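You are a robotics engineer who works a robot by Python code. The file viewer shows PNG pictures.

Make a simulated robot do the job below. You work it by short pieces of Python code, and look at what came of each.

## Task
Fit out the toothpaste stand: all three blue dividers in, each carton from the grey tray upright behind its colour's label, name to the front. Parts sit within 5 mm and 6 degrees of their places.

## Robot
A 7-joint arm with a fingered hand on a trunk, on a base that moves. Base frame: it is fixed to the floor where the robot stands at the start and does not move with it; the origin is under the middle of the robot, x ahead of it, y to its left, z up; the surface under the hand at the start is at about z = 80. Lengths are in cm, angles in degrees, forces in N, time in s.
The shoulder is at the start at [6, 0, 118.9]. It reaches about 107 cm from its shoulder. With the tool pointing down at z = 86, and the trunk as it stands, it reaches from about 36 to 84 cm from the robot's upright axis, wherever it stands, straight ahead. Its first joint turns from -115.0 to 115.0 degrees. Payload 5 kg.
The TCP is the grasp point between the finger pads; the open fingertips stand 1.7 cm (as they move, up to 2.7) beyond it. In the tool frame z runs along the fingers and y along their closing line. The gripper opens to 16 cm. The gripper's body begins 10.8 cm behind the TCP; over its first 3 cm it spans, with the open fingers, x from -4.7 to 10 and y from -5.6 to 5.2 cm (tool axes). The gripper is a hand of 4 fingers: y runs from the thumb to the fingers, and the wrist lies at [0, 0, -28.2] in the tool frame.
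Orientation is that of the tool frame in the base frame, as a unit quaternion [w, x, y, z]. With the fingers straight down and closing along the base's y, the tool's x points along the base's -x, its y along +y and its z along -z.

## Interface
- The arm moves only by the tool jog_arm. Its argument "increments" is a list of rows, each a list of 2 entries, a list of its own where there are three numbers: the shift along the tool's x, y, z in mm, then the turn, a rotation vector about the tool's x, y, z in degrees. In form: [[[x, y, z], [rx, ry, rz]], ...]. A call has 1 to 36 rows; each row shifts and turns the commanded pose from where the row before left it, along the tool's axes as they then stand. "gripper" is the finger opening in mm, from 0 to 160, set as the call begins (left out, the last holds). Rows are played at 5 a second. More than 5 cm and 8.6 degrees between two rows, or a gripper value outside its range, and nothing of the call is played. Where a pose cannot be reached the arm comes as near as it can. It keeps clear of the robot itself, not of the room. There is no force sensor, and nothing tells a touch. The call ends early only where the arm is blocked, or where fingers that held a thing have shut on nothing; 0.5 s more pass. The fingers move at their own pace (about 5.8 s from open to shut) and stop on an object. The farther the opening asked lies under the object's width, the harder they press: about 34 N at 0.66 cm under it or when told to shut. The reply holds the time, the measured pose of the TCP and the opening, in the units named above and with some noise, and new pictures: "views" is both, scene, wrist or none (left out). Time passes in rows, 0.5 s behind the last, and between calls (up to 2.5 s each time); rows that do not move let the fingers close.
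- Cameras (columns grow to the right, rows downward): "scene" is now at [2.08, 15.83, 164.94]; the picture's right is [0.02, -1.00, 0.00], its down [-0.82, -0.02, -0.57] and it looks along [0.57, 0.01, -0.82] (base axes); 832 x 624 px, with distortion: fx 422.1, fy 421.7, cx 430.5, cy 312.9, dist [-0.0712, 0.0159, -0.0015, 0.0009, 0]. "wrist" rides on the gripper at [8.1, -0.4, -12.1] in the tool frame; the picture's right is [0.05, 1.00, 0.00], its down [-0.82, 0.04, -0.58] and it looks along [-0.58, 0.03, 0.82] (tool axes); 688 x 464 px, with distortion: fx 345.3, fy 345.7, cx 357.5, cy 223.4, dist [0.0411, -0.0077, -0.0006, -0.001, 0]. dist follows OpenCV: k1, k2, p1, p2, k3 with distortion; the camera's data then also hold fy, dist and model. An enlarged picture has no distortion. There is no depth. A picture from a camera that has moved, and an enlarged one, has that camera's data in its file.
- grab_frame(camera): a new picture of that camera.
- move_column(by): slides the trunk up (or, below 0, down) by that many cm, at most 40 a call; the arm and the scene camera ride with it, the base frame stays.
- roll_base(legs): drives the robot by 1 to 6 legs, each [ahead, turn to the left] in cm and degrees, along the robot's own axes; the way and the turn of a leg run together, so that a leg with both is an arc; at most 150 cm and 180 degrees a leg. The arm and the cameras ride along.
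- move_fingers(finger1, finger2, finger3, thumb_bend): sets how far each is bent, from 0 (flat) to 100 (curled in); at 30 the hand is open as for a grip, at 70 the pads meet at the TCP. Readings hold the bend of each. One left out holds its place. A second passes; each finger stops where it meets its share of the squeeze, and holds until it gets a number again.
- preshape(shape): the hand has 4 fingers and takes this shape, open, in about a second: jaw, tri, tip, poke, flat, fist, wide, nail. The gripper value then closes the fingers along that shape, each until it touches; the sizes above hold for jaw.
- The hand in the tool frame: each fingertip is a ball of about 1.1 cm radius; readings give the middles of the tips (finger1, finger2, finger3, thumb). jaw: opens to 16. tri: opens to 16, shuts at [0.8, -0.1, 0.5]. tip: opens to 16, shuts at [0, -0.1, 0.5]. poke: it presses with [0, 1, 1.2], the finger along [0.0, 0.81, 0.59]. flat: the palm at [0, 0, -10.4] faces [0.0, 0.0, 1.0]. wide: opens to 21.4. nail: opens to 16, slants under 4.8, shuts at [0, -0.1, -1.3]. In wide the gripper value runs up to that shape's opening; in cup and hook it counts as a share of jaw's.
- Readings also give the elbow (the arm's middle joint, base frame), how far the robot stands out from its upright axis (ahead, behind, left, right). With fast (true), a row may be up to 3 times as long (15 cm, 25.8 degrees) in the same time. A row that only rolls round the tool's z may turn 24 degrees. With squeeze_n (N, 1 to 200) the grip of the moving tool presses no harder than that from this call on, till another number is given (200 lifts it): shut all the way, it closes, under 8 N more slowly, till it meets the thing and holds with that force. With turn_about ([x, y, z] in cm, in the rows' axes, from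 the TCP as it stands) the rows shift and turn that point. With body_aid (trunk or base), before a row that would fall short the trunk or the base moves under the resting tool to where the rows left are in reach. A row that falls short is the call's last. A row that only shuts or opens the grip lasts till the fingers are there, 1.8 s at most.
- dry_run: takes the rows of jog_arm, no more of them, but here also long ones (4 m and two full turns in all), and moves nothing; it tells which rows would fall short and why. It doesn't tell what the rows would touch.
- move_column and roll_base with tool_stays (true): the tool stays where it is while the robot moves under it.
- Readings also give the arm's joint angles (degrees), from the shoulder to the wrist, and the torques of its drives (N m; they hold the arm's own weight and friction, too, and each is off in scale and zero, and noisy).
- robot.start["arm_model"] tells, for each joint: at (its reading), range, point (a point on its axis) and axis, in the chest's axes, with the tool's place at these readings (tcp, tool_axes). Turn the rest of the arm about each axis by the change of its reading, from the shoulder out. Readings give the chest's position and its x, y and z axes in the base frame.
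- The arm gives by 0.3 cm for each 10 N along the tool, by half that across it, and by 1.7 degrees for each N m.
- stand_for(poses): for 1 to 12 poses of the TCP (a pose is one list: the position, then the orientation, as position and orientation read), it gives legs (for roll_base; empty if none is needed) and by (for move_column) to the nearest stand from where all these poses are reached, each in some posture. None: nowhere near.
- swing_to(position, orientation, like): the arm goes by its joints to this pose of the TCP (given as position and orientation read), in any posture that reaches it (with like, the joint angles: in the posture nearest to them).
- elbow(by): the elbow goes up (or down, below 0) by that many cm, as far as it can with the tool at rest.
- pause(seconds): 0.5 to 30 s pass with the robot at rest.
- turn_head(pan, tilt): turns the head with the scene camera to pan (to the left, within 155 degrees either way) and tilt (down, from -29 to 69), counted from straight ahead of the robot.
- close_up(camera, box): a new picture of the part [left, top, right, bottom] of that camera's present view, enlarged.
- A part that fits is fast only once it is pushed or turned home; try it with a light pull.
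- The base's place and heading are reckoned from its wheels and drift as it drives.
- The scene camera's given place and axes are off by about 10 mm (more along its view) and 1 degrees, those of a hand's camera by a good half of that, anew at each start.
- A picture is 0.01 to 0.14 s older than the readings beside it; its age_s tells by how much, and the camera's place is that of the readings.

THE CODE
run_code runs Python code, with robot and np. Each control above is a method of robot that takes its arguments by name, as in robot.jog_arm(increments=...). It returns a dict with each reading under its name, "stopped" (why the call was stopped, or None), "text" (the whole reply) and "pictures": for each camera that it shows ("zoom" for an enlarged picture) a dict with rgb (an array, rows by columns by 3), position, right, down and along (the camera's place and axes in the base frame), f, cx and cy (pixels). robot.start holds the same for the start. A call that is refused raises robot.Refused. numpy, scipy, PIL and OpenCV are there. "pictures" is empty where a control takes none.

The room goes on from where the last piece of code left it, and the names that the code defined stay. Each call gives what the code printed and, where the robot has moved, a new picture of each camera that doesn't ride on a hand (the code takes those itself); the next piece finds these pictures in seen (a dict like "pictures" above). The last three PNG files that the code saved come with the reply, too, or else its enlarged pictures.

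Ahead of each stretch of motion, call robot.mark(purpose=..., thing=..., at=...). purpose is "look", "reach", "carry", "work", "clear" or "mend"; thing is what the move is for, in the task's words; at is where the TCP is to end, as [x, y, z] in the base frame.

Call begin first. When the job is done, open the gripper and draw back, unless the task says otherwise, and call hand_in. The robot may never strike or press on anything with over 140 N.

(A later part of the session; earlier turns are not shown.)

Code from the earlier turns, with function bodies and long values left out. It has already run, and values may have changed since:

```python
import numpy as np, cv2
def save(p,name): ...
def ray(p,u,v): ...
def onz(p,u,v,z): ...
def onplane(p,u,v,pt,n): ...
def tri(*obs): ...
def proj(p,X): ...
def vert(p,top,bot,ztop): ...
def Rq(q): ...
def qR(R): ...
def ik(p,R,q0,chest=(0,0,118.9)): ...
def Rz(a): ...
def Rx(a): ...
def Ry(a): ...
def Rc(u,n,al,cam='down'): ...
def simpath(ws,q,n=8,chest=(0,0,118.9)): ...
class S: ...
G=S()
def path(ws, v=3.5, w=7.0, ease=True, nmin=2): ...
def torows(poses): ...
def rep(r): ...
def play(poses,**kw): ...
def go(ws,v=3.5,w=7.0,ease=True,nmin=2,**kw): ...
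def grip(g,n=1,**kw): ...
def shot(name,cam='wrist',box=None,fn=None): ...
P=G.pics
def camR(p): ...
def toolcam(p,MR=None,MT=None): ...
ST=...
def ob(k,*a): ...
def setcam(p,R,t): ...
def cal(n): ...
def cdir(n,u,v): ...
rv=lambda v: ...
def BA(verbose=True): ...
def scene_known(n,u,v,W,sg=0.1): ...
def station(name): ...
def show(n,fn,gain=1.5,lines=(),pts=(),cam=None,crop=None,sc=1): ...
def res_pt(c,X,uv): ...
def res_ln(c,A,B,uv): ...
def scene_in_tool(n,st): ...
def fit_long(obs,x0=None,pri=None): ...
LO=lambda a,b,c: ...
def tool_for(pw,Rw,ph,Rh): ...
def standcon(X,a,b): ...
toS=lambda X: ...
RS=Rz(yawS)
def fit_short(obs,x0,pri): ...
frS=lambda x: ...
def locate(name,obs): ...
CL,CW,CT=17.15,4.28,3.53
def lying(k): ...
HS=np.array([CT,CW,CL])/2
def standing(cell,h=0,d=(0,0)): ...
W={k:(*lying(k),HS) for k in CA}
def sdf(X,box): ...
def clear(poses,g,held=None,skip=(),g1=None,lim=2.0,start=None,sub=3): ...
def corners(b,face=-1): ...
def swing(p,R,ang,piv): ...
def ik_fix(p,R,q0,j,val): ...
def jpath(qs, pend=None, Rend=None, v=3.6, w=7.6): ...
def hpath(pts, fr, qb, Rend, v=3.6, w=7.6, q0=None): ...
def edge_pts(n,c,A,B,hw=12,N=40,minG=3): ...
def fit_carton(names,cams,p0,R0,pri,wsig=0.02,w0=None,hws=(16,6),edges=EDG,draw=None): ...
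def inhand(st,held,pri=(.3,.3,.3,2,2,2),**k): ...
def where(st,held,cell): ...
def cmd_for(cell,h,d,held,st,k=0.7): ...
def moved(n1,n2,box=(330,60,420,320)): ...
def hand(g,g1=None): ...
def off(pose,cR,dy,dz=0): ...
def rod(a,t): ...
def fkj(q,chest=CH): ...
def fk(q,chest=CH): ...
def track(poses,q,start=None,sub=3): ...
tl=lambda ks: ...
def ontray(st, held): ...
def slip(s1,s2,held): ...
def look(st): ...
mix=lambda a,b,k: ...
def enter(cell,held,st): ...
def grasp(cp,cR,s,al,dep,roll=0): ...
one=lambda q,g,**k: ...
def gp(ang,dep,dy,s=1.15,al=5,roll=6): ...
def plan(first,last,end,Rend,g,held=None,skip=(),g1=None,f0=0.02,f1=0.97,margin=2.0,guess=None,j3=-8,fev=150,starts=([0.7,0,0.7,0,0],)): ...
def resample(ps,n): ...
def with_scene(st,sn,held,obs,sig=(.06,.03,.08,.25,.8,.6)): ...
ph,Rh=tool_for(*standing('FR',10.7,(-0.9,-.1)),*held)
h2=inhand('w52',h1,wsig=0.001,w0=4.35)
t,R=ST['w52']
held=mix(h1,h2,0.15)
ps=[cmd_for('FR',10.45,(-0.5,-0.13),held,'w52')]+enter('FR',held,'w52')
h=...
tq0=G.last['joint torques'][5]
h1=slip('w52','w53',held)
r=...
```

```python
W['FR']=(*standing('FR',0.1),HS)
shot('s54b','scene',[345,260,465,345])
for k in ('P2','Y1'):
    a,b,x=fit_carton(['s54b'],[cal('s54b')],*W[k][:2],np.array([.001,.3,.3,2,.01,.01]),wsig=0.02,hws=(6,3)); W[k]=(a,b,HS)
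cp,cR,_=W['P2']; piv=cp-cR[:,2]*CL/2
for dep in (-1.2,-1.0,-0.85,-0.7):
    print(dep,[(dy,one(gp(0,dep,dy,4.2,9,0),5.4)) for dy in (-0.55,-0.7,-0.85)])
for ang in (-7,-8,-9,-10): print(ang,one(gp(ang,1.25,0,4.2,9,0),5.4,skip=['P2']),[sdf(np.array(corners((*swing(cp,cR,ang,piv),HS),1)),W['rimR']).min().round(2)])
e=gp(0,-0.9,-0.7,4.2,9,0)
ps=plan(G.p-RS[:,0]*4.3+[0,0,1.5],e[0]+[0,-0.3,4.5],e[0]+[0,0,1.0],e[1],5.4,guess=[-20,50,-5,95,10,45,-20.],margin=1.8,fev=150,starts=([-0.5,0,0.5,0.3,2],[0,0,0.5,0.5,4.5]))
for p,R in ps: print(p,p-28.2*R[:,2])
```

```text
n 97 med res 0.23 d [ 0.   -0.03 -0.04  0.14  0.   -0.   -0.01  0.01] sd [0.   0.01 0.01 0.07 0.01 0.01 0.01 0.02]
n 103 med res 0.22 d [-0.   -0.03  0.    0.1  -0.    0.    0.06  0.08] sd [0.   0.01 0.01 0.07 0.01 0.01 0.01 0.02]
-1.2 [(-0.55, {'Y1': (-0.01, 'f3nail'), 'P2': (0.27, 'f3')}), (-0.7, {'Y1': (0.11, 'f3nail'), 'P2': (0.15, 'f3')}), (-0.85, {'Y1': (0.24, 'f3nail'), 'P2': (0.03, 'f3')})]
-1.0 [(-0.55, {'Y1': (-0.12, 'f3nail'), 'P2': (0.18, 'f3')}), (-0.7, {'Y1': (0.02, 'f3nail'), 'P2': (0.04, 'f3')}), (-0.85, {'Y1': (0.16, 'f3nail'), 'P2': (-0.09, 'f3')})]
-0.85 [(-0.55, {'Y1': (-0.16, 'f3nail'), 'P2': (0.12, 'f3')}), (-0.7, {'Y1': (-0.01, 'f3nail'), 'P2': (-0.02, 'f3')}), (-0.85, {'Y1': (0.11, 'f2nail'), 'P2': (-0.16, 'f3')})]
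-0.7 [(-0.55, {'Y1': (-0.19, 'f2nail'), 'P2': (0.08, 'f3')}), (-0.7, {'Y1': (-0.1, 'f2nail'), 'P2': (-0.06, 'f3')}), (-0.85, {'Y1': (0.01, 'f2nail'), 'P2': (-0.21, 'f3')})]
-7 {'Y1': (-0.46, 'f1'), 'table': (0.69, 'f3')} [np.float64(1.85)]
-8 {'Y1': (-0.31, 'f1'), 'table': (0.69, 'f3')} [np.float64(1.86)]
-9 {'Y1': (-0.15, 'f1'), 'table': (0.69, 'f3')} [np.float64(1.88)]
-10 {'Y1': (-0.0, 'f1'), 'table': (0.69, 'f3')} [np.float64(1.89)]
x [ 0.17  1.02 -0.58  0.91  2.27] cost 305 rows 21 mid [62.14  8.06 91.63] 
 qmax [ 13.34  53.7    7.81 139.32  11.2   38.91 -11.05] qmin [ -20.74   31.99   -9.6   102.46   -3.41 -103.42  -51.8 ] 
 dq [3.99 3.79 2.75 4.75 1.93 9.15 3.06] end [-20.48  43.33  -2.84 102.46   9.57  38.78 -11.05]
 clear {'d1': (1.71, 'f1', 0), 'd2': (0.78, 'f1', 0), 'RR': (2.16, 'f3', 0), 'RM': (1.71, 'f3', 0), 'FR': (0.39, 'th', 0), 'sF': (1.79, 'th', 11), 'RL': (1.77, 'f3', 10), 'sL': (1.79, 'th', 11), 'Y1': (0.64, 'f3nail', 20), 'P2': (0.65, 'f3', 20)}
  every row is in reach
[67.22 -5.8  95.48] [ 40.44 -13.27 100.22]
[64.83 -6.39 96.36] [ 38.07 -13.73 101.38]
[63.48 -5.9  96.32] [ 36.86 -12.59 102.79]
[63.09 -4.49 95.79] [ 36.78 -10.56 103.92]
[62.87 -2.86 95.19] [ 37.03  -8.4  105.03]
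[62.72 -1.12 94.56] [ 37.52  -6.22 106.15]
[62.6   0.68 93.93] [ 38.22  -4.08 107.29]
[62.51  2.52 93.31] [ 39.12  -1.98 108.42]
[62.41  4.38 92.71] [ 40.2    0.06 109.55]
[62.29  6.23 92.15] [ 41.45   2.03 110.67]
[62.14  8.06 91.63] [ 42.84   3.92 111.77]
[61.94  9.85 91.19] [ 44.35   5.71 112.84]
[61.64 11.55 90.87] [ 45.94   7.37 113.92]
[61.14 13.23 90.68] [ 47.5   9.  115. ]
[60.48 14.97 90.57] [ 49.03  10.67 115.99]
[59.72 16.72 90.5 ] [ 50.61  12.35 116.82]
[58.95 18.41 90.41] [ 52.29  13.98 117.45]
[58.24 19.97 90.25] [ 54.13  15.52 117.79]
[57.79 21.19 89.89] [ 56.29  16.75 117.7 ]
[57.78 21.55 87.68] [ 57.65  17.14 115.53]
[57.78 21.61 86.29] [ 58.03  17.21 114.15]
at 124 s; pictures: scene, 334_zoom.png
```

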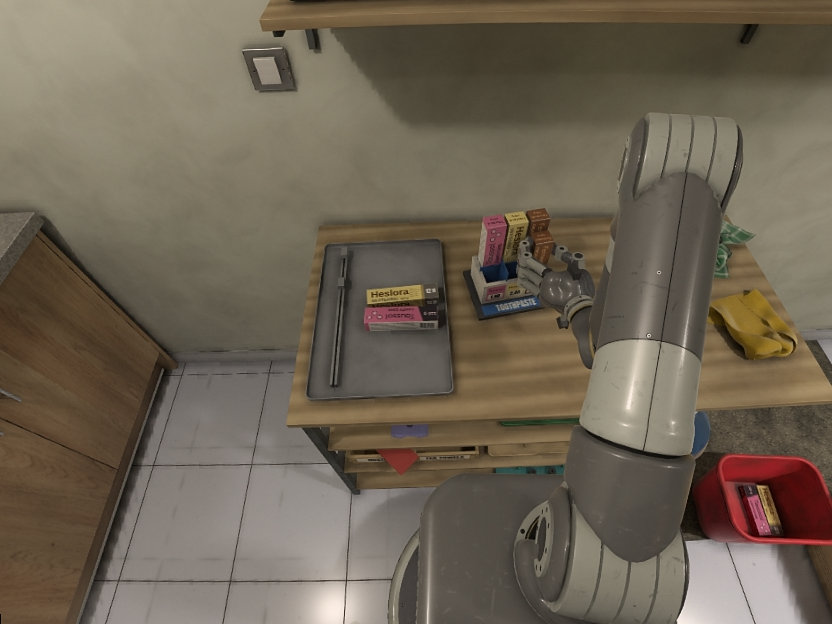

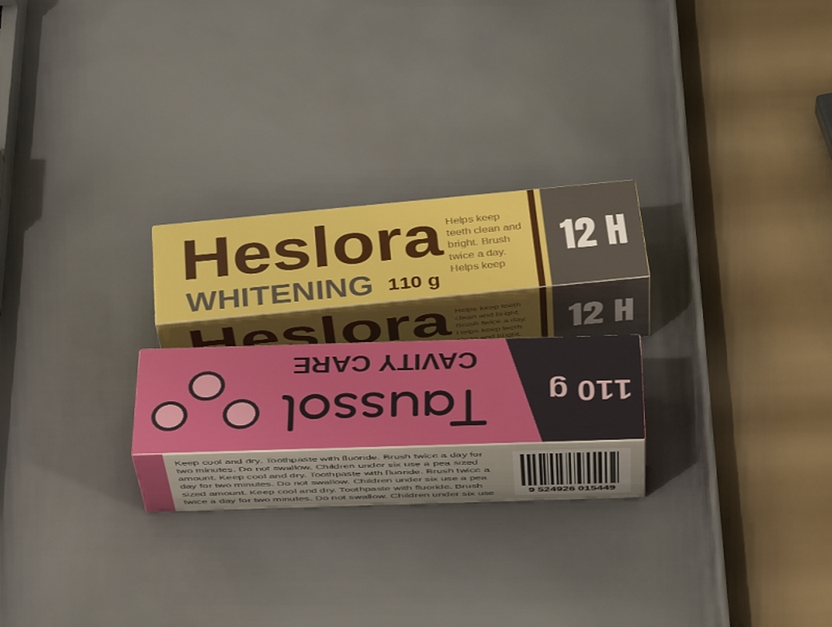

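```python
robot.mark(purpose='clear',thing='second brown Fernwash carton',at=ps[1][0].tolist())
grip(54); look('w55'); slip('w54','w55',held)
robot.mark(purpose='reach',thing='second pink Taussol carton',at=gp(-12,1.25,0,4.2,9,0)[0].tolist())
r=play(ps)
look('w56'); show('w56','a.png',1.3,lines=tl(['P2','Y1']),sc=1.5);
```

```text
t 124.8 stopped None | pos [68.17, -5.52, 95.04] cmd [68.32 -5.48 95.06] rot err [ 0.18  0.02 -0.24] gap 5.31
   q [11.2, 53.6, -8.6, 126.3, -1.3, -100.9, -51.8] tq [-0.47, -26.53, -0.74, -1.77, 0.25, -1.25, 0.17]
   tips [[3.01, 3.72, 0.67], [0.05, 3.68, 0.64], [-3.03, 3.76, 0.62], [0.01, -3.85, 0.42]] [57.0, 57.0, 57.0, 56.0]
station w55 cam-derived [-0.07  0.01 -0.09] [ 0.12  0.09 -0.5 ]
slip n 88 [-0.04  0.01 -0.12 -0.01  0.25  0.27] sd [0.01 0.   0.01 0.03 0.1  0.14] res 0.67
t 129.4 stopped None | pos [57.81, 21.57, 86.22] cmd [57.78 21.61 86.29] rot err [-0.25  0.25 -0.29] gap 5.35
   q [-21.1, 43.4, -3.6, 102.3, 10.0, 39.2, -11.1] tq [0.28, -29.43, -0.26, -6.42, 0.31, 0.03, 0.04]
   tips [[3.01, 3.72, 0.67], [0.02, 3.83, 0.64], [-3.03, 3.76, 0.62], [0.12, -3.99, 0.45]] [57.0, 56.0, 57.0, 56.0]
station w56 cam-derived [0.11 0.02 0.07] [-0.14  0.39 -0.28]
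at 129 s; pictures: scene, a.png
```

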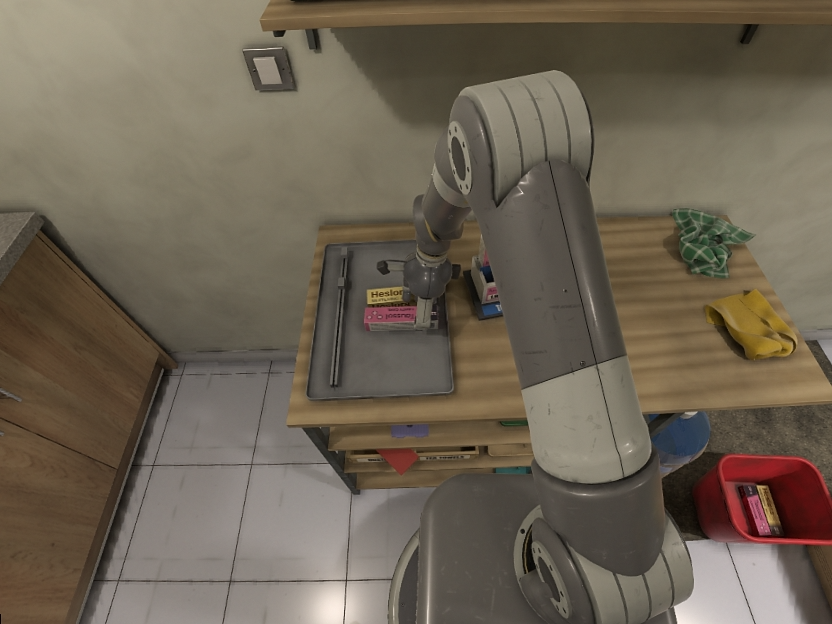

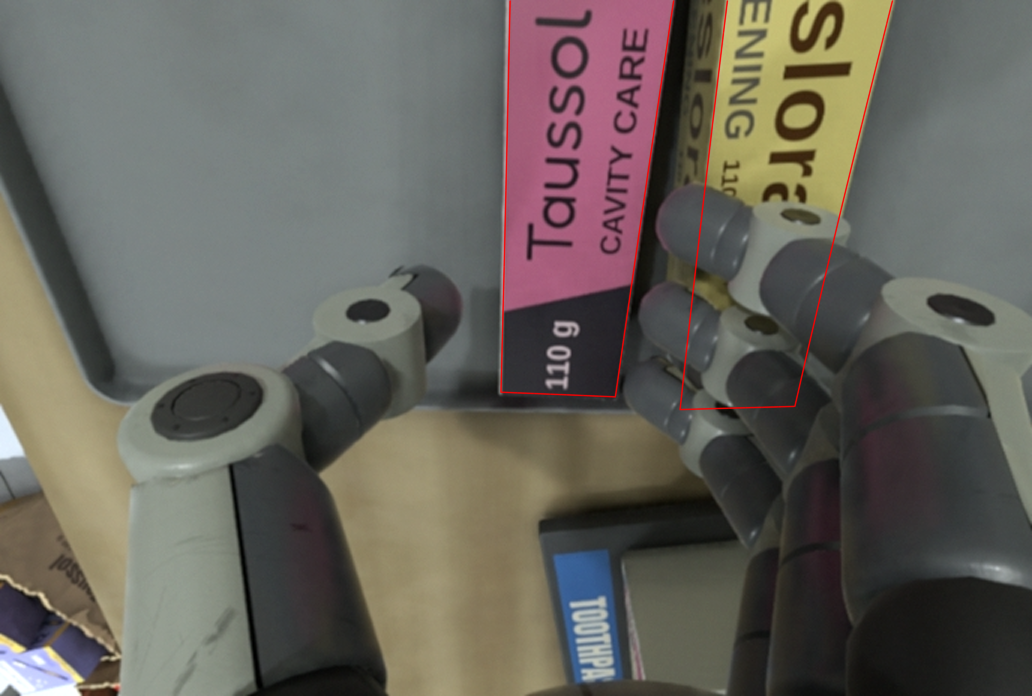

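```python
ps=[gp(a,d,y,4.2,9,0) for a,d,y in ((0,-1.3,-0.72),(0,-0.9,-0.75),(-1.5,-0.85,-0.75),(-4.5,-0.85,-0.75),(-8,-0.85,-0.75),(-11,-0.85,-0.75),(-12,-0.85,-0.72),(-12,-0.8,-0.5),(-12,-0.3,-0.1))]
r=play(ps)
look('w57'); W['P2']=(*swing(cp,cR,-12,piv),HS); show('w57','a.png',1.3,lines=tl(['P2','Y1']),sc=1.5)
t,R=ST['w57']; h=ontray('w57',(R.T@(W['P2'][0]-t),R.T@W['P2'][1]))
```

```text
t 131.6 stopped None | pos [55.61, 21.72, 84.67] cmd [55.65 21.78 84.69] rot err [-0.05  0.06 -0.18] gap 5.36
   q [-23.8, 42.7, -5.1, 107.9, 16.9, 31.7, -1.0] tq [-0.05, -28.19, -0.29, -5.92, 0.26, -0.08, 0.02]
   tips [[3.01, 3.72, 0.67], [0.02, 3.83, 0.64], [-2.99, 3.72, 0.65], [0.12, -3.99, 0.45]] [57.0, 56.0, 56.0, 56.0]
station w57 cam-derived [ 0.06  0.09 -0.11] [-0.14  0.09 -0.18]
n 73 med res 0.28 d [-0.   -0.08  0.18 -0.33  0.   -0.    0.06  0.  ] sd [0.   0.   0.03 0.06 0.   0.   0.01 0.05]
at 132 s; pictures: scene, a.png
```

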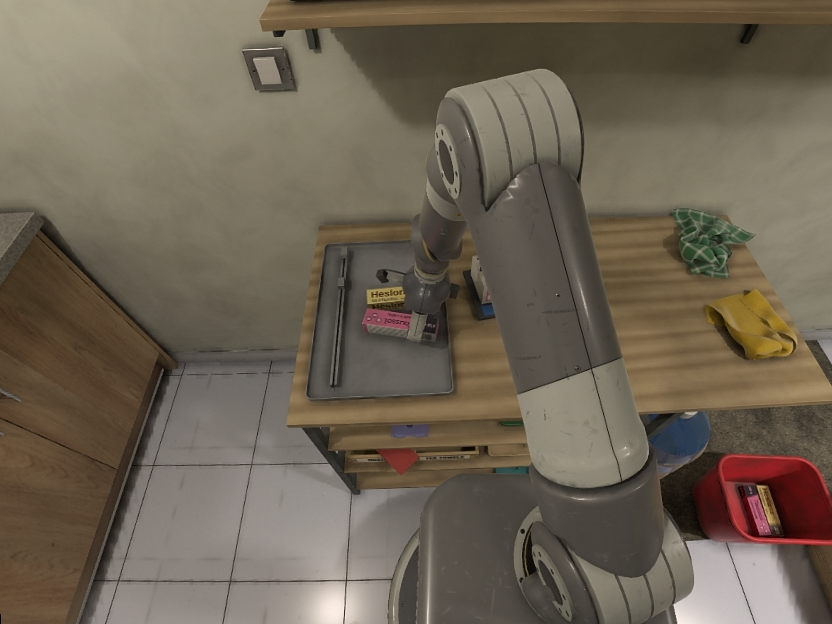

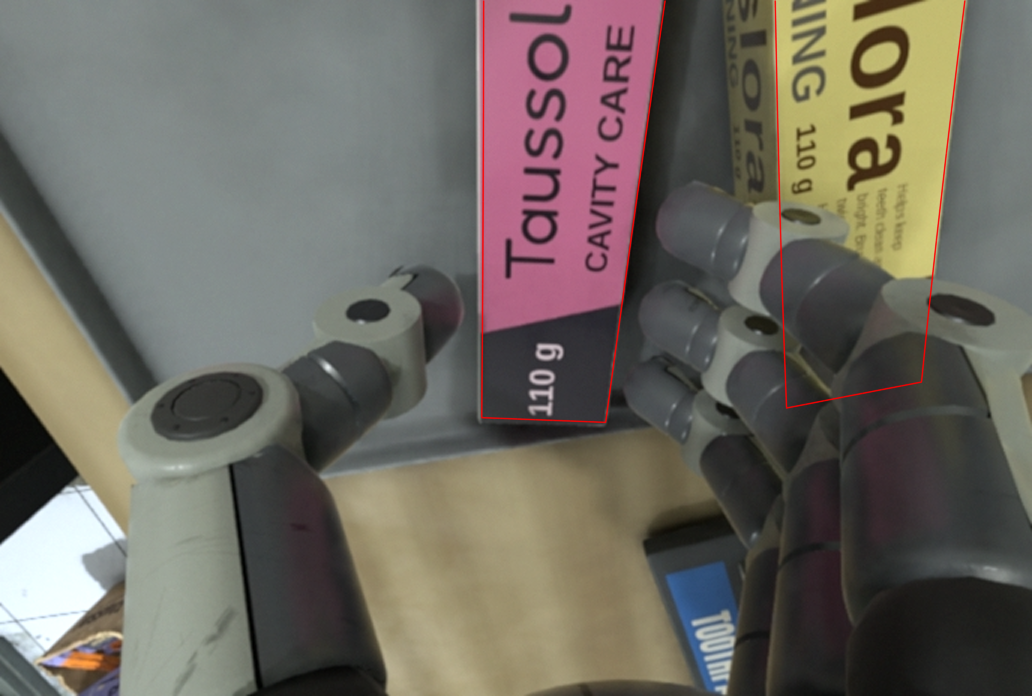

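```python
cp,cR=t+R@h[0],R@h[1]; g1=grasp(cp,cR,4.3,9,1.25); W['P2']=(cp,cR,HS); e=off(g1,cR,-0.03); print(one(e,5.4))
r=go([e],v=1.0)
r=grip(35,squeeze_n=28)
look('w58'); held=ontray('w58',g1[2]); del W['P2']
show('w58','a.png',1.3,cam=toolcam(P['w58']),lines=[(corners(held)[i],corners(held)[(i+1)%4]) for i in range(4)],sc=1.5)
ph,Rh=tool_for(*standing('FL',10.7,(-0.9,.15)),*held)
ps=plan(G.p+[0,0,5],ph+RS@[-1.3,1.6,0.6],ph,Rh,4.0,held,f0=0.02,f1=0.92,margin=2.0,guess=[0,40,0,130,5,-90,-70.],j3=-10,fev=180,starts=([0,0,0.6,0.5,4.5],[0.3,-0.5,0.8,0,2.5]))
for p,R in ps: print(p,p-28.2*R[:,2])
```

```text
{'Y1': (0.43, 'f1'), 'P2': (0.4, 'th'), 'table': (0.74, 'f3')}
t 132.6 stopped None | pos [55.62, 21.75, 83.21] cmd [55.65 21.7  83.19] rot err [-0.14 -0.06  0.06] gap 5.36
   q [-23.0, 44.4, -4.3, 107.5, 17.5, 30.2, -1.7] tq [-0.08, -27.73, -0.22, -6.3, 0.26, 0.01, 0.11]
   tips [[3.01, 3.72, 0.67], [0.02, 3.83, 0.64], [-2.99, 3.72, 0.65], [0.12, -3.99, 0.45]] [57.0, 56.0, 56.0, 56.0]
t 133.8 stopped None | pos [55.56, 21.62, 83.13] cmd [55.65 21.7  83.19] rot err [-0.14 -0.06 -0.03] gap 4.03
   q [-23.0, 44.5, -4.3, 107.4, 17.5, 30.1, -1.6] tq [-0.98, -28.96, -0.62, -5.63, 0.16, -0.04, 0.05]
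   tips [[3.0, 2.86, 0.6], [-0.07, 2.86, 0.6], [-3.01, 2.93, 0.62], [-0.05, -3.23, 0.28]] [61.0, 61.0, 61.0, 60.0]
station w58 cam-derived [ 0.02  0.11 -0.08] [-0.15 -0.08 -0.01]
n 70 med res 0.23 d [-0.    0.04  0.02 -0.41  0.   -0.   -0.    0.  ] sd [0.   0.   0.03 0.05 0.   0.   0.01 0.05]
x [ 0.86  0.28 -0.33  1.31  5.22] cost 330 rows 22 mid [62.21 16.43 93.96] 
 qmax [ -4.85  44.5    5.02 143.64  17.5   33.38  -1.6 ] qmin [-24.57  23.94 -10.74 107.4   -1.06 -95.02 -54.25] 
 dq [ 2.31  4.33  2.13  2.7   3.98 10.89  3.91] end [ -4.85  35.72  -9.92 141.02  10.29 -95.02 -54.25]
 clear {'Y1': (1.07, 'f1', 0), 'table': (0.48, 'carton', 0), 'rimR': (1.77, 'carton', 0), 'RL': (1.57, 'carton', 21), 'd1': (1.31, 'carton', 21), 'RM': (1.79, 'carton', 21), 'dL': (2.9, 'carton', 21)}
  every row is in reach
[55.65 21.7  84.41] [ 54.92  17.35 112.26]
[55.65 21.7  87.02] [ 54.69  17.38 114.87]
[55.91 21.57 89.72] [ 53.73  17.36 117.52]
[56.61 21.2  90.79] [ 52.87  17.06 118.44]
[57.39 20.74 91.42] [ 52.07  16.6  118.8 ]
[58.18 20.24 91.85] [ 51.27  16.02 118.86]
[58.97 19.69 92.18] [ 50.43  15.33 118.7 ]
[59.72 19.12 92.48] [ 49.54  14.55 118.38]
[60.44 18.5  92.78] [ 48.6   13.7  117.92]
[61.1  17.86 93.11] [ 47.62  12.77 117.34]
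[61.7  17.17 93.49] [ 46.57  11.79 116.67]
[62.21 16.43 93.96] [ 45.48  10.75 115.94]
[62.61 15.64 94.57] [ 44.31   9.67 115.18]
[62.86 14.78 95.36] [ 43.06   8.54 114.45]
[62.96 13.55 96.78] [ 41.75   7.07 114.2 ]
[63.01 11.7  99.11] [ 40.49   5.03 114.71]
[ 63.05   9.57 101.7 ] [ 39.34   2.76 115.35]
[ 63.11   7.53 103.97] [ 38.34   0.63 115.55]
[ 63.2    5.89 105.34] [ 37.54  -1.04 114.75]
[ 63.53   4.87 105.5 ] [ 37.15  -2.04 112.65]
[ 64.43   4.31 105.21] [ 37.59  -2.55 110.52]
[ 64.92   4.08 104.93] [ 37.9   -2.73 109.3 ]
at 134 s; pictures: scene, a.png
```

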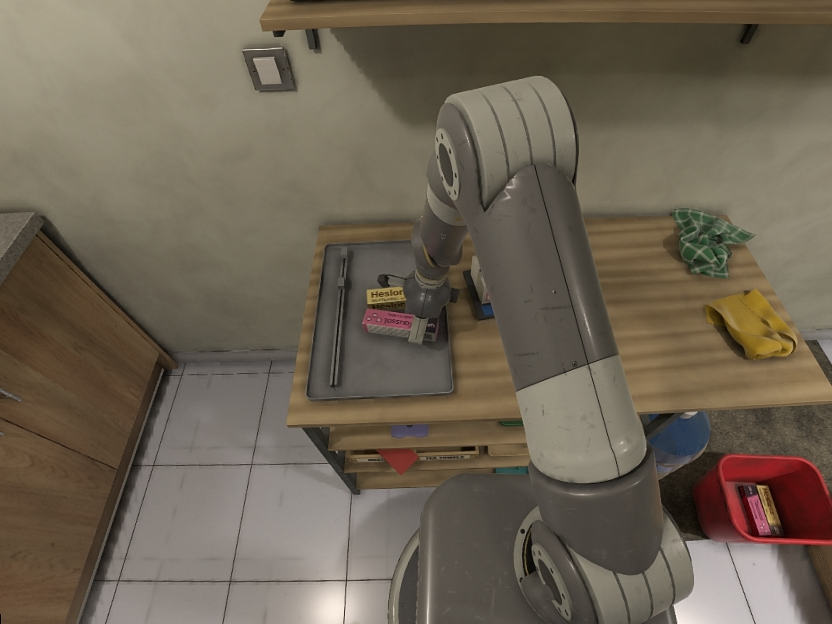

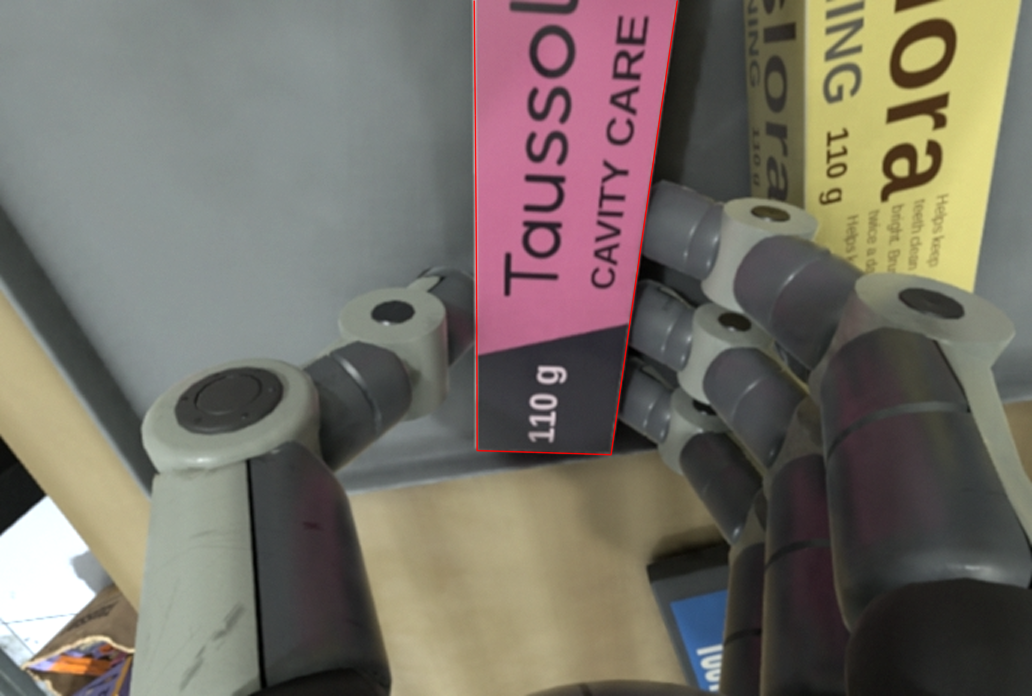

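```python
ph,Rh=tool_for(*standing('FL',9.4,(-0.7,1.0)),*held)
ps=plan(G.p+[0,0,5],ph+RS@[-0.6,2.2,0.4],ph,Rh,4.0,held,f0=0.02,f1=0.93,margin=1.9,guess=[0,40,0,130,5,-90,-70.],j3=-10,fev=220,starts=([0.8,0.2,0,1.0,5.2],))
Q=track(ps,G.last['joint angles']); cl=clear(ps[3:],4.0,held,start=ps[2],lim=4); print(cl)
if Q[:,3].max()<143 and min(v[0] for v in cl.values())>1.0:
    robot.mark(purpose='carry',thing='second pink Taussol carton',at=tool_for(*standing('FL',0.1),*held)[0].tolist())
    r=play(resample(ps,len(ps)+1))
    look('w59'); h1=slip('w58','w59',held); h2=inhand('w59',h1,wsig=0.001,w0=4.28)
    where('w59',held,'FL'); where('w59',h1,'FL'); where('w59',h2,'FL'); show('w59','b.png'); print(r['chest position'])
```

```text
x [ 0.71 -0.43  0.    2.33  5.29] cost 304 rows 22 mid [60.39 16.46 93.39] 
 qmax [ -6.59  44.5    6.07 142.53  17.5   33.46  -1.6 ] qmin [-24.57  28.51 -10.4  107.4    1.26 -97.3  -53.51] 
 dq [2.5  4.05 2.22 2.33 3.52 9.74 3.97] end [ -6.59  38.18 -10.   140.5   13.24 -97.3  -53.51]
 clear {'Y1': (1.07, 'f1', 0), 'table': (0.48, 'carton', 0), 'rimR': (1.77, 'carton', 0), 'RL': (1.37, 'carton', 21), 'sF': (2.15, 'carton', 19), 'sL': (2.14, 'carton', 19), 'dL': (1.65, 'carton', 21), 'd1': (1.21, 'carton', 21), 'RM': (2.2, 'carton', 21)}
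  every row is in reach
{'table': (2.72, 'carton', 11), 'rimR': (1.99, 'carton', 12), 'RL': (1.37, 'carton', 18), 'Y1': (3.52, 'carton', 13), 'sF': (2.15, 'carton', 16), 'sL': (2.14, 'carton', 16), 'dL': (1.65, 'carton', 18), 'd1': (1.21, 'carton', 18), 'RM': (2.2, 'carton', 18)}
t 138.9 stopped None | pos [64.84, 4.93, 103.72] cmd [ 64.9    4.96 103.63] rot err [-0.13 -0.15 -0.27] gap 3.92
   q [-8.2, 38.2, -11.4, 140.7, 14.2, -97.7, -52.7] tq [-0.21, -23.22, -0.91, -2.63, 0.39, -1.63, 0.11]
   tips [[3.0, 2.86, 0.6], [-0.07, 2.86, 0.6], [-3.01, 2.93, 0.62], [-0.01, -3.21, 0.42]] [61.0, 61.0, 61.0, 60.0]
station w59 cam-derived [-0.07  0.1   0.03] [-0.14 -0.13 -0.28]
slip n 84 [ 0.05 -0.01 -0.01  0.04 -0.14  0.23] sd [0.01 0.01 0.   0.01 0.05 0.19] res 0.09
station w59 cam-derived [-0.07  0.1   0.03] [-0.14 -0.13 -0.28]
n 71 med res 0.47 d [-0.07 -0.01 -0.01 -0.25  0.97 -0.29  0.   -0.  ] sd [0.02 0.01 0.04 0.05 0.29 0.52 0.   0.05]
bottom off [-0.72  0.99  9.44] tilt [-0.11 -0.07 -0.18]
bottom off [-0.65  0.98  9.43] tilt [-0.07 -0.21  0.05]
bottom off [-0.86  0.93  9.42] tilt [-0.32  0.76 -0.24]
[-0.05, -0.02, 118.82]
at 139 s; pictures: scene, a.png, b.png
```

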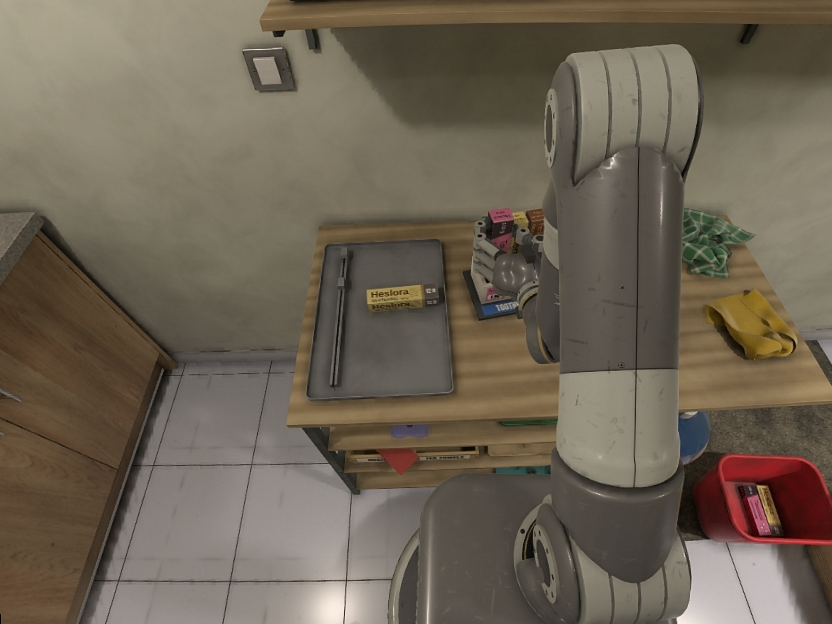

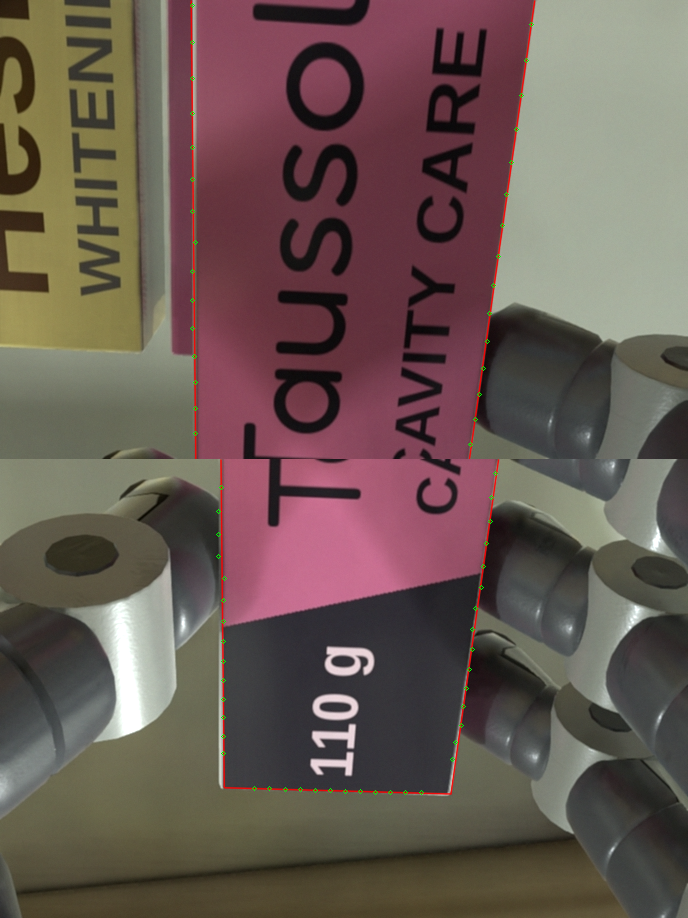

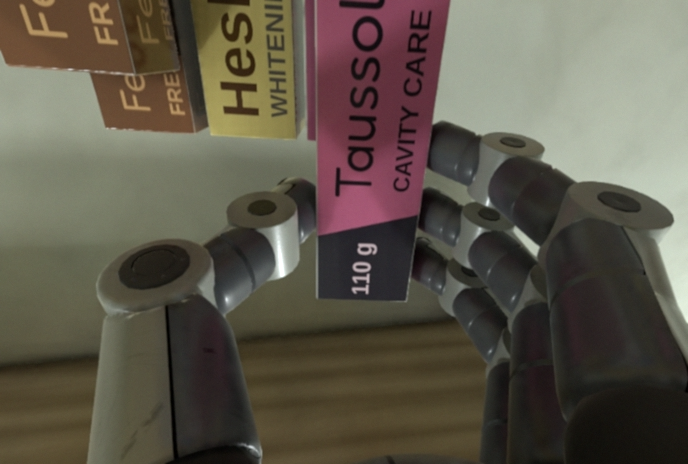

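```python
held=mix(h1,h2,0.15)
ps=[cmd_for('FL',9.2,(-0.45,0.6),held,'w59')]+enter('FL',held,'w59')[1:]
print(one(tool_for(*standing('FL',0),*held),5.4),clear([tool_for(*standing('FL',0),*held)],5.4,start=ps[-1],lim=3))
tq0=G.last['joint torques'][5]
r=play(ps); look('w60'); h1=slip('w59','w60',held); where('w60',h1,'FL')
if np.linalg.norm(h1[0]-held[0])<0.12 and r['joint torques'][5]<tq0+0.5:
    r=go([cmd_for('FL',0.08,(0,0),held,'w60')],v=1.2); look('w61'); where('w61',held,'FL'); show('w61','a.png')
shot('s61','scene',[450,190,570,320],fn='c.png');
```

```text
{} {'RL': (1.83, 'f3', 0), 'RM': (1.78, 'th', 0), 'FR': (2.0, 'thm', 0), 'sF': (2.24, 'f1', 0), 'sL': (2.09, 'f1', 0), 'dL': (2.52, 'f1', 0), 'd1': (2.3, 'th', 0)}
t 140.6 stopped None | pos [65.93, 4.04, 100.3] cmd [ 65.83   4.14 100.33] rot err [-0.15 -0.05 -0.46] gap 3.92
   q [-6.1, 44.5, -10.2, 137.2, 15.6, -101.6, -51.5] tq [0.0, -24.7, -1.16, -2.43, 0.29, -1.63, 0.17]
   tips [[3.0, 2.86, 0.6], [-0.07, 2.86, 0.6], [-3.01, 2.93, 0.62], [-0.01, -3.21, 0.42]] [61.0, 61.0, 61.0, 60.0]
station w60 cam-derived [ 0.02  0.03 -0.08] [-0.17 -0.07 -0.42]
slip n 81 [ 0.  0. -0.  0. -0.  0.] sd [0.01 0.01 0.   0.01 0.05 0.19] res 0.03
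bottom off [ 0.07 -0.09  6.05] tilt [-0.03  0.03 -0.16]
t 142.0 stopped None | pos [65.66, 4.23, 94.53] cmd [65.75  4.19 94.35] rot err [-0.04 -0.16 -0.3 ] gap 3.92
   q [-3.2, 54.7, -7.0, 132.9, 19.9, -109.2, -50.9] tq [-0.33, -26.45, -0.67, -0.93, 0.18, -1.59, 0.11]
   tips [[3.0, 2.86, 0.6], [-0.07, 2.86, 0.6], [-3.01, 2.93, 0.62], [-0.01, -3.21, 0.42]] [61.0, 61.0, 61.0, 60.0]
station w61 cam-derived [-0.03 -0.01  0.19] [-0.12 -0.08 -0.58]
bottom off [-0.05  0.06  0.21] tilt [ 0.01 -0.05 -0.09]
at 142 s; pictures: scene, a.png, c.png
```

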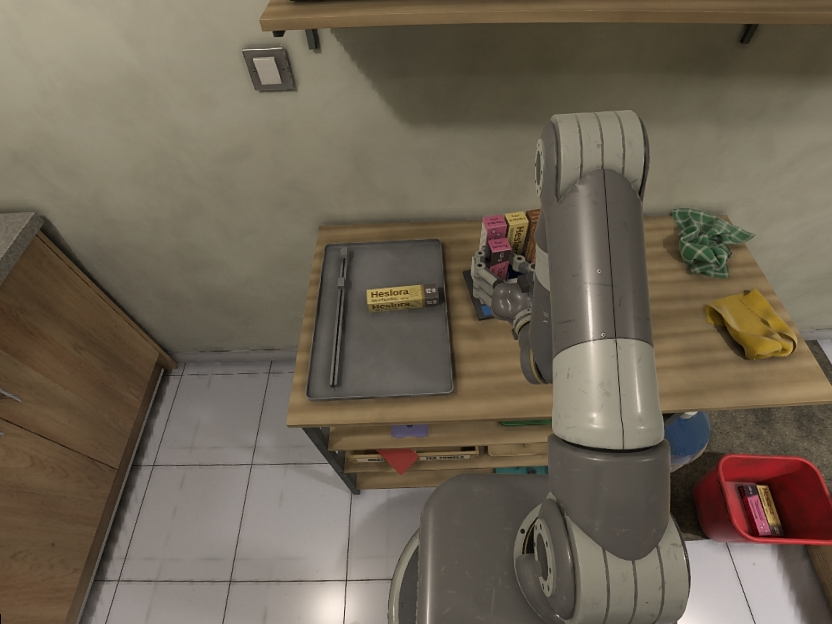

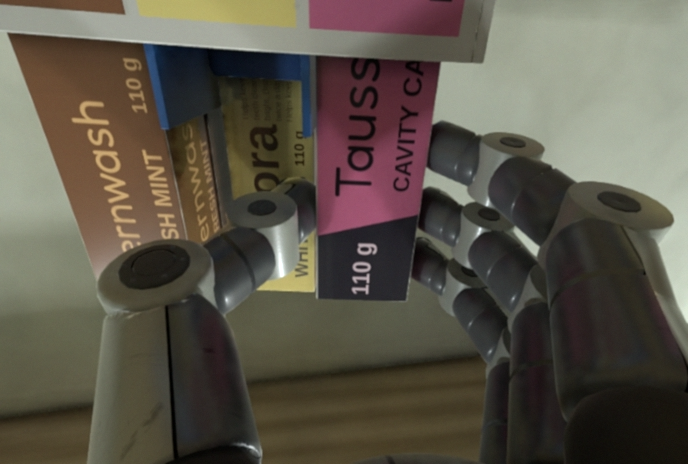

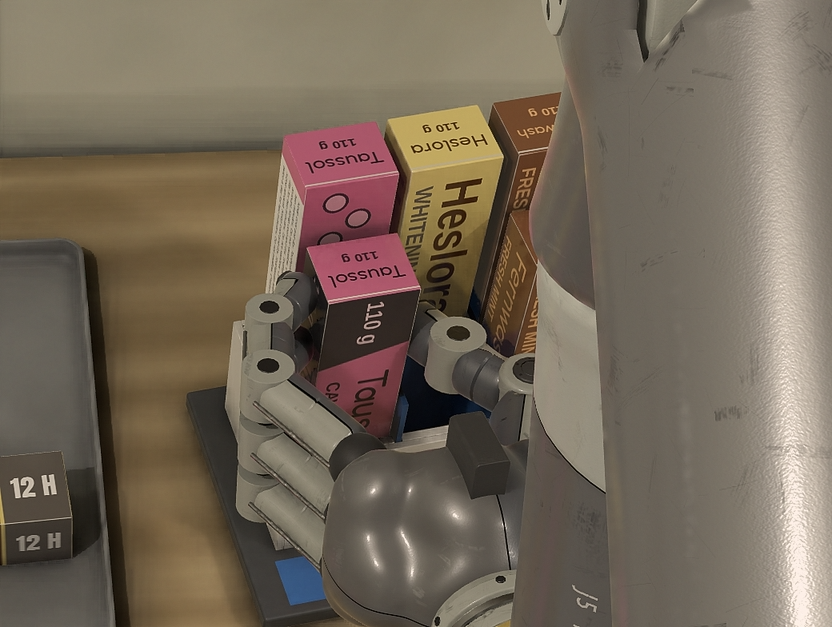

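```python
W['FL']=(*standing('FL',0.1),HS)
shot('s61b','scene',[345,260,465,345])
a,b,x=fit_carton(['s61b'],[cal('s61b')],*W['Y1'][:2],np.array([.001,.3,.3,2,.01,.01]),wsig=0.02,hws=(6,3)); W['Y1']=(a,b,HS); cp,cR=a,b
for al,dep,roll in ((-3,0.95,2),(-2,1.15,6),(0,1.1,6)):
    g1=grasp(cp,cR,1.3,al,dep,roll); print(al,roll,clear([g1[:2]],5.4,start=g1[:2],sub=1),clear([g1[:2]],3.0,start=g1[:2],sub=1).get('rimR'))
    for h,dx in ((10.7,-4.6),(10.7,0),(3,0)):
        q=tool_for(*standing('FM',h,(dx,0)),*g1[2]); print('   ',h,dx,ik_fix(*q,np.array([0,40,0,130,5,-90,-70.]),2,-12))
g1=grasp(cp,cR,1.3,-1,1.1,6)
ps=plan(G.p-RS[:,0]*4.0+[0,0,0.6],g1[0]+[0,-0.2,6],g1[0]+[0,0,2.2],g1[1],5.4,guess=[-20,55,-5,80,0,55,-15.],margin=1.7,fev=200,starts=([-0.5,0.5,0,0.5,2.3],[-0.5,0.5,0,0.8,4.5]))
for p,R in ps: print(p,p-28.2*R[:,2])
```

```text
n 104 med res 0.21 d [-0.   -0.   -0.01 -0.02  0.    0.    0.07  0.06] sd [0.   0.01 0.01 0.07 0.01 0.01 0.01 0.02]
-3 2 {'Y1': (0.37, 'th', 0), 'table': (1.29, 'th', 0), 'rimR': (0.76, 'f3', 0)} (0.73, 'f3', 0)
    10.7 -4.6 (array([   6.01,   41.36,  -12.  ,  141.41,   11.78, -122.67,  -41.86]), np.float64(2.469205285799637e-14))
    10.7 0 (array([   2.39,   42.16,  -12.  ,  135.35,   11.53, -115.06,  -43.27]), np.float64(2.8944155992336442e-12))
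    3 0 (array([   1.59,   55.64,  -12.  ,  129.84,   21.  , -126.85,  -37.96]), np.float64(1.4178360495610629e-11))
-2 6 {'Y1': (0.36, 'th', 0), 'table': (0.82, 'th', 0), 'rimR': (0.76, 'f3', 0)} (0.65, 'f3', 0)
    10.7 -4.6 (array([   8.93,   40.62,  -12.  ,  139.63,    2.67, -118.96,  -43.32]), np.float64(4.63897319592132e-14))
    10.7 0 (array([   5.13,   41.67,  -12.  ,  133.64,    3.26, -112.35,  -43.72]), np.float64(2.7111421039216494e-14))
    3 0 (array([   4.42,   54.86,  -12.  ,  128.38,   11.91, -123.37,  -40.11]), np.float64(4.400118446060753e-14))
0 6 {'Y1': (0.36, 'th', 0), 'table': (0.87, 'th', 0), 'rimR': (0.71, 'f3', 0)} (0.6, 'f3', 0)
    10.7 -4.6 (array([   9.1 ,   38.69,  -12.  ,  140.27,   -0.49, -114.29,  -45.38]), np.float64(6.902220916643456e-14))
    10.7 0 (array([   5.25,   39.9 ,  -12.  ,  134.24,    0.36, -108.05,  -45.48]), np.float64(6.036888685521423e-14))
    3 0 (array([   4.57,   53.17,  -12.  ,  129.28,    8.81, -119.14,  -42.41]), np.float64(4.023291718338998e-11))
x [-0.61  1.24 -0.44  0.46  2.14] cost 303 rows 20 mid [61.11 15.36 90.6 ] 
 qmax [ -0.41  54.7   10.68 140.87  19.9   39.14  -4.26] qmin [ -24.48   34.24   -8.     92.51   -3.38 -113.49  -50.9 ] 
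 dq [ 4.94  3.67  4.82  6.49  2.16 11.15  4.25] end [-24.48  48.84  -8.    92.51  -2.99  38.79  -4.26]
 clear {'sF': (1.58, 'th', 7), 'sL': (1.58, 'th', 7), 'dL': (2.99, 'f1', 0), 'd1': (2.18, 'th', 4), 'RL': (2.25, 'f3', 0), 'RM': (2.24, 'th', 0), 'FR': (2.26, 'th', 0), 'FL': (0.39, 'th', 0), 'Y1': (0.57, 'th', 19), 'rimR': (2.96, 'f3', 19)}
  every row is in reach
[64.57  3.86 94.54] [37.57 -2.95 99.01]
[62.01  3.25 94.93] [35.06 -3.51 99.77]
[61.6   3.93 94.69] [ 34.92  -2.69 100.98]
[61.45  5.21 94.24] [ 35.18  -1.38 102.08]
[61.35  6.66 93.72] [ 35.64   0.01 103.22]
[61.27  8.19 93.18] [ 36.31   1.41 104.4 ]
[61.22  9.74 92.62] [ 37.18   2.8  105.63]
[61.17 11.29 92.07] [ 38.26   4.19 106.89]
[61.14 12.79 91.53] [ 39.56   5.56 108.18]
[61.12 14.18 91.03] [ 41.07   6.91 109.47]
[61.11 15.36 90.6 ] [ 42.77   8.18 110.79]
[61.13 16.15 90.31] [ 44.68   9.25 112.15]
[61.48 16.71 90.15] [ 47.05  10.3  113.51]
[62.13 17.19 90.05] [ 49.79  11.51 114.77]
[62.95 17.61 89.98] [ 52.75  12.9  115.84]
[63.84 18.   89.89] [ 55.75  14.46 116.67]
[64.69 18.36 89.73] [ 58.66  16.16 117.19]
[65.24 18.74 89.36] [ 61.18  17.97 117.25]
[65.25 18.92 86.91] [ 62.04  18.81 114.93]
[65.25 18.97 85.5 ] [ 62.26  19.04 113.54]
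at 142 s; pictures: scene, 376_zoom.png
```

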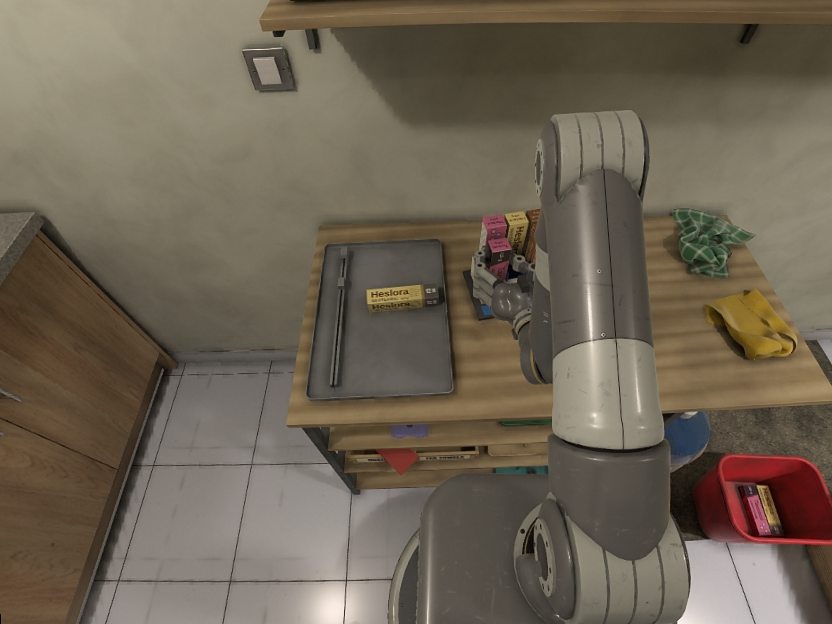

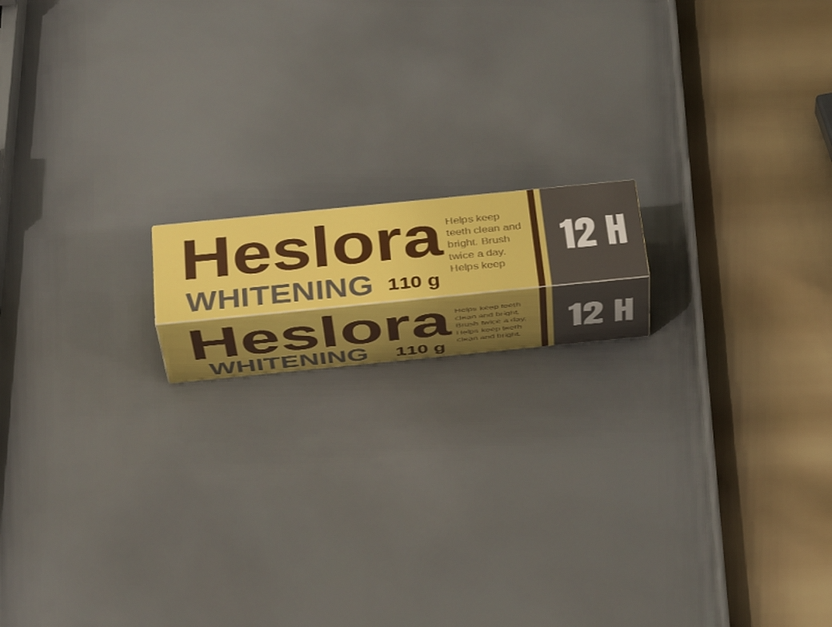

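```python
robot.mark(purpose='clear',thing='second pink Taussol carton',at=ps[1][0].tolist())
grip(54); look('w62'); slip('w61','w62',held)
robot.mark(purpose='reach',thing='last yellow Heslora carton',at=g1[0].tolist())
r=play(ps[:-1]+[(g1[0]+[0,0,z],g1[1]) for z in (1.8,0.6,0)])
look('w63'); show('w63','a.png',1.3,lines=tl(['Y1']),sc=1.5); h=ontray('w63',g1[2]); print(h[0]+h[1]@[-0.7,0,CL/2])
shot('s63','scene',[350,210,530,350],fn='b.png');
```

```text
t 143.2 stopped None | pos [65.67, 4.23, 94.53] cmd [65.75  4.19 94.35] rot err [-0.07  0.   -0.46] gap 5.3
   q [-3.2, 54.7, -7.0, 132.9, 19.8, -109.0, -50.9] tq [-0.09, -25.29, -0.95, -0.57, 0.13, -1.21, 0.13]
   tips [[3.04, 3.81, 0.76], [-0.02, 3.81, 0.69], [-3.0, 3.74, 0.64], [0.0, -3.96, 0.4]] [56.0, 56.0, 57.0, 57.0]
station w62 cam-derived [-0.01 -0.01  0.19] [-0.13 -0.03 -0.56]
slip n 66 [ 0.01 -0.01 -0.08 -0.03  0.94 -0.26] sd [0.01 0.01 0.   0.02 0.1  0.24] res 0.69
t 148.2 stopped None | pos [65.19, 18.95, 83.33] cmd [65.25 18.97 83.3 ] rot err [ 0.   -0.03  0.03] gap 5.29
   q [-24.6, 51.1, -8.2, 92.1, -1.4, 36.7, -4.5] tq [-0.11, -30.83, -1.42, -7.67, -0.03, -0.13, 0.02]
   tips [[3.04, 3.81, 0.76], [-0.02, 3.81, 0.69], [-3.0, 3.74, 0.64], [0.0, -3.96, 0.4]] [56.0, 56.0, 57.0, 57.0]
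station w63 cam-derived [-0.08  0.05  0.11] [0.01 0.03 0.08]
n 57 med res 0.28 d [-0.    0.04 -0.   -0.18  0.    0.    0.06  0.  ] sd [0.   0.   0.03 0.06 0.   0.   0.01 0.05]
[-1.3  -0.03  0.55]
at 148 s; pictures: scene, a.png, b.png
```

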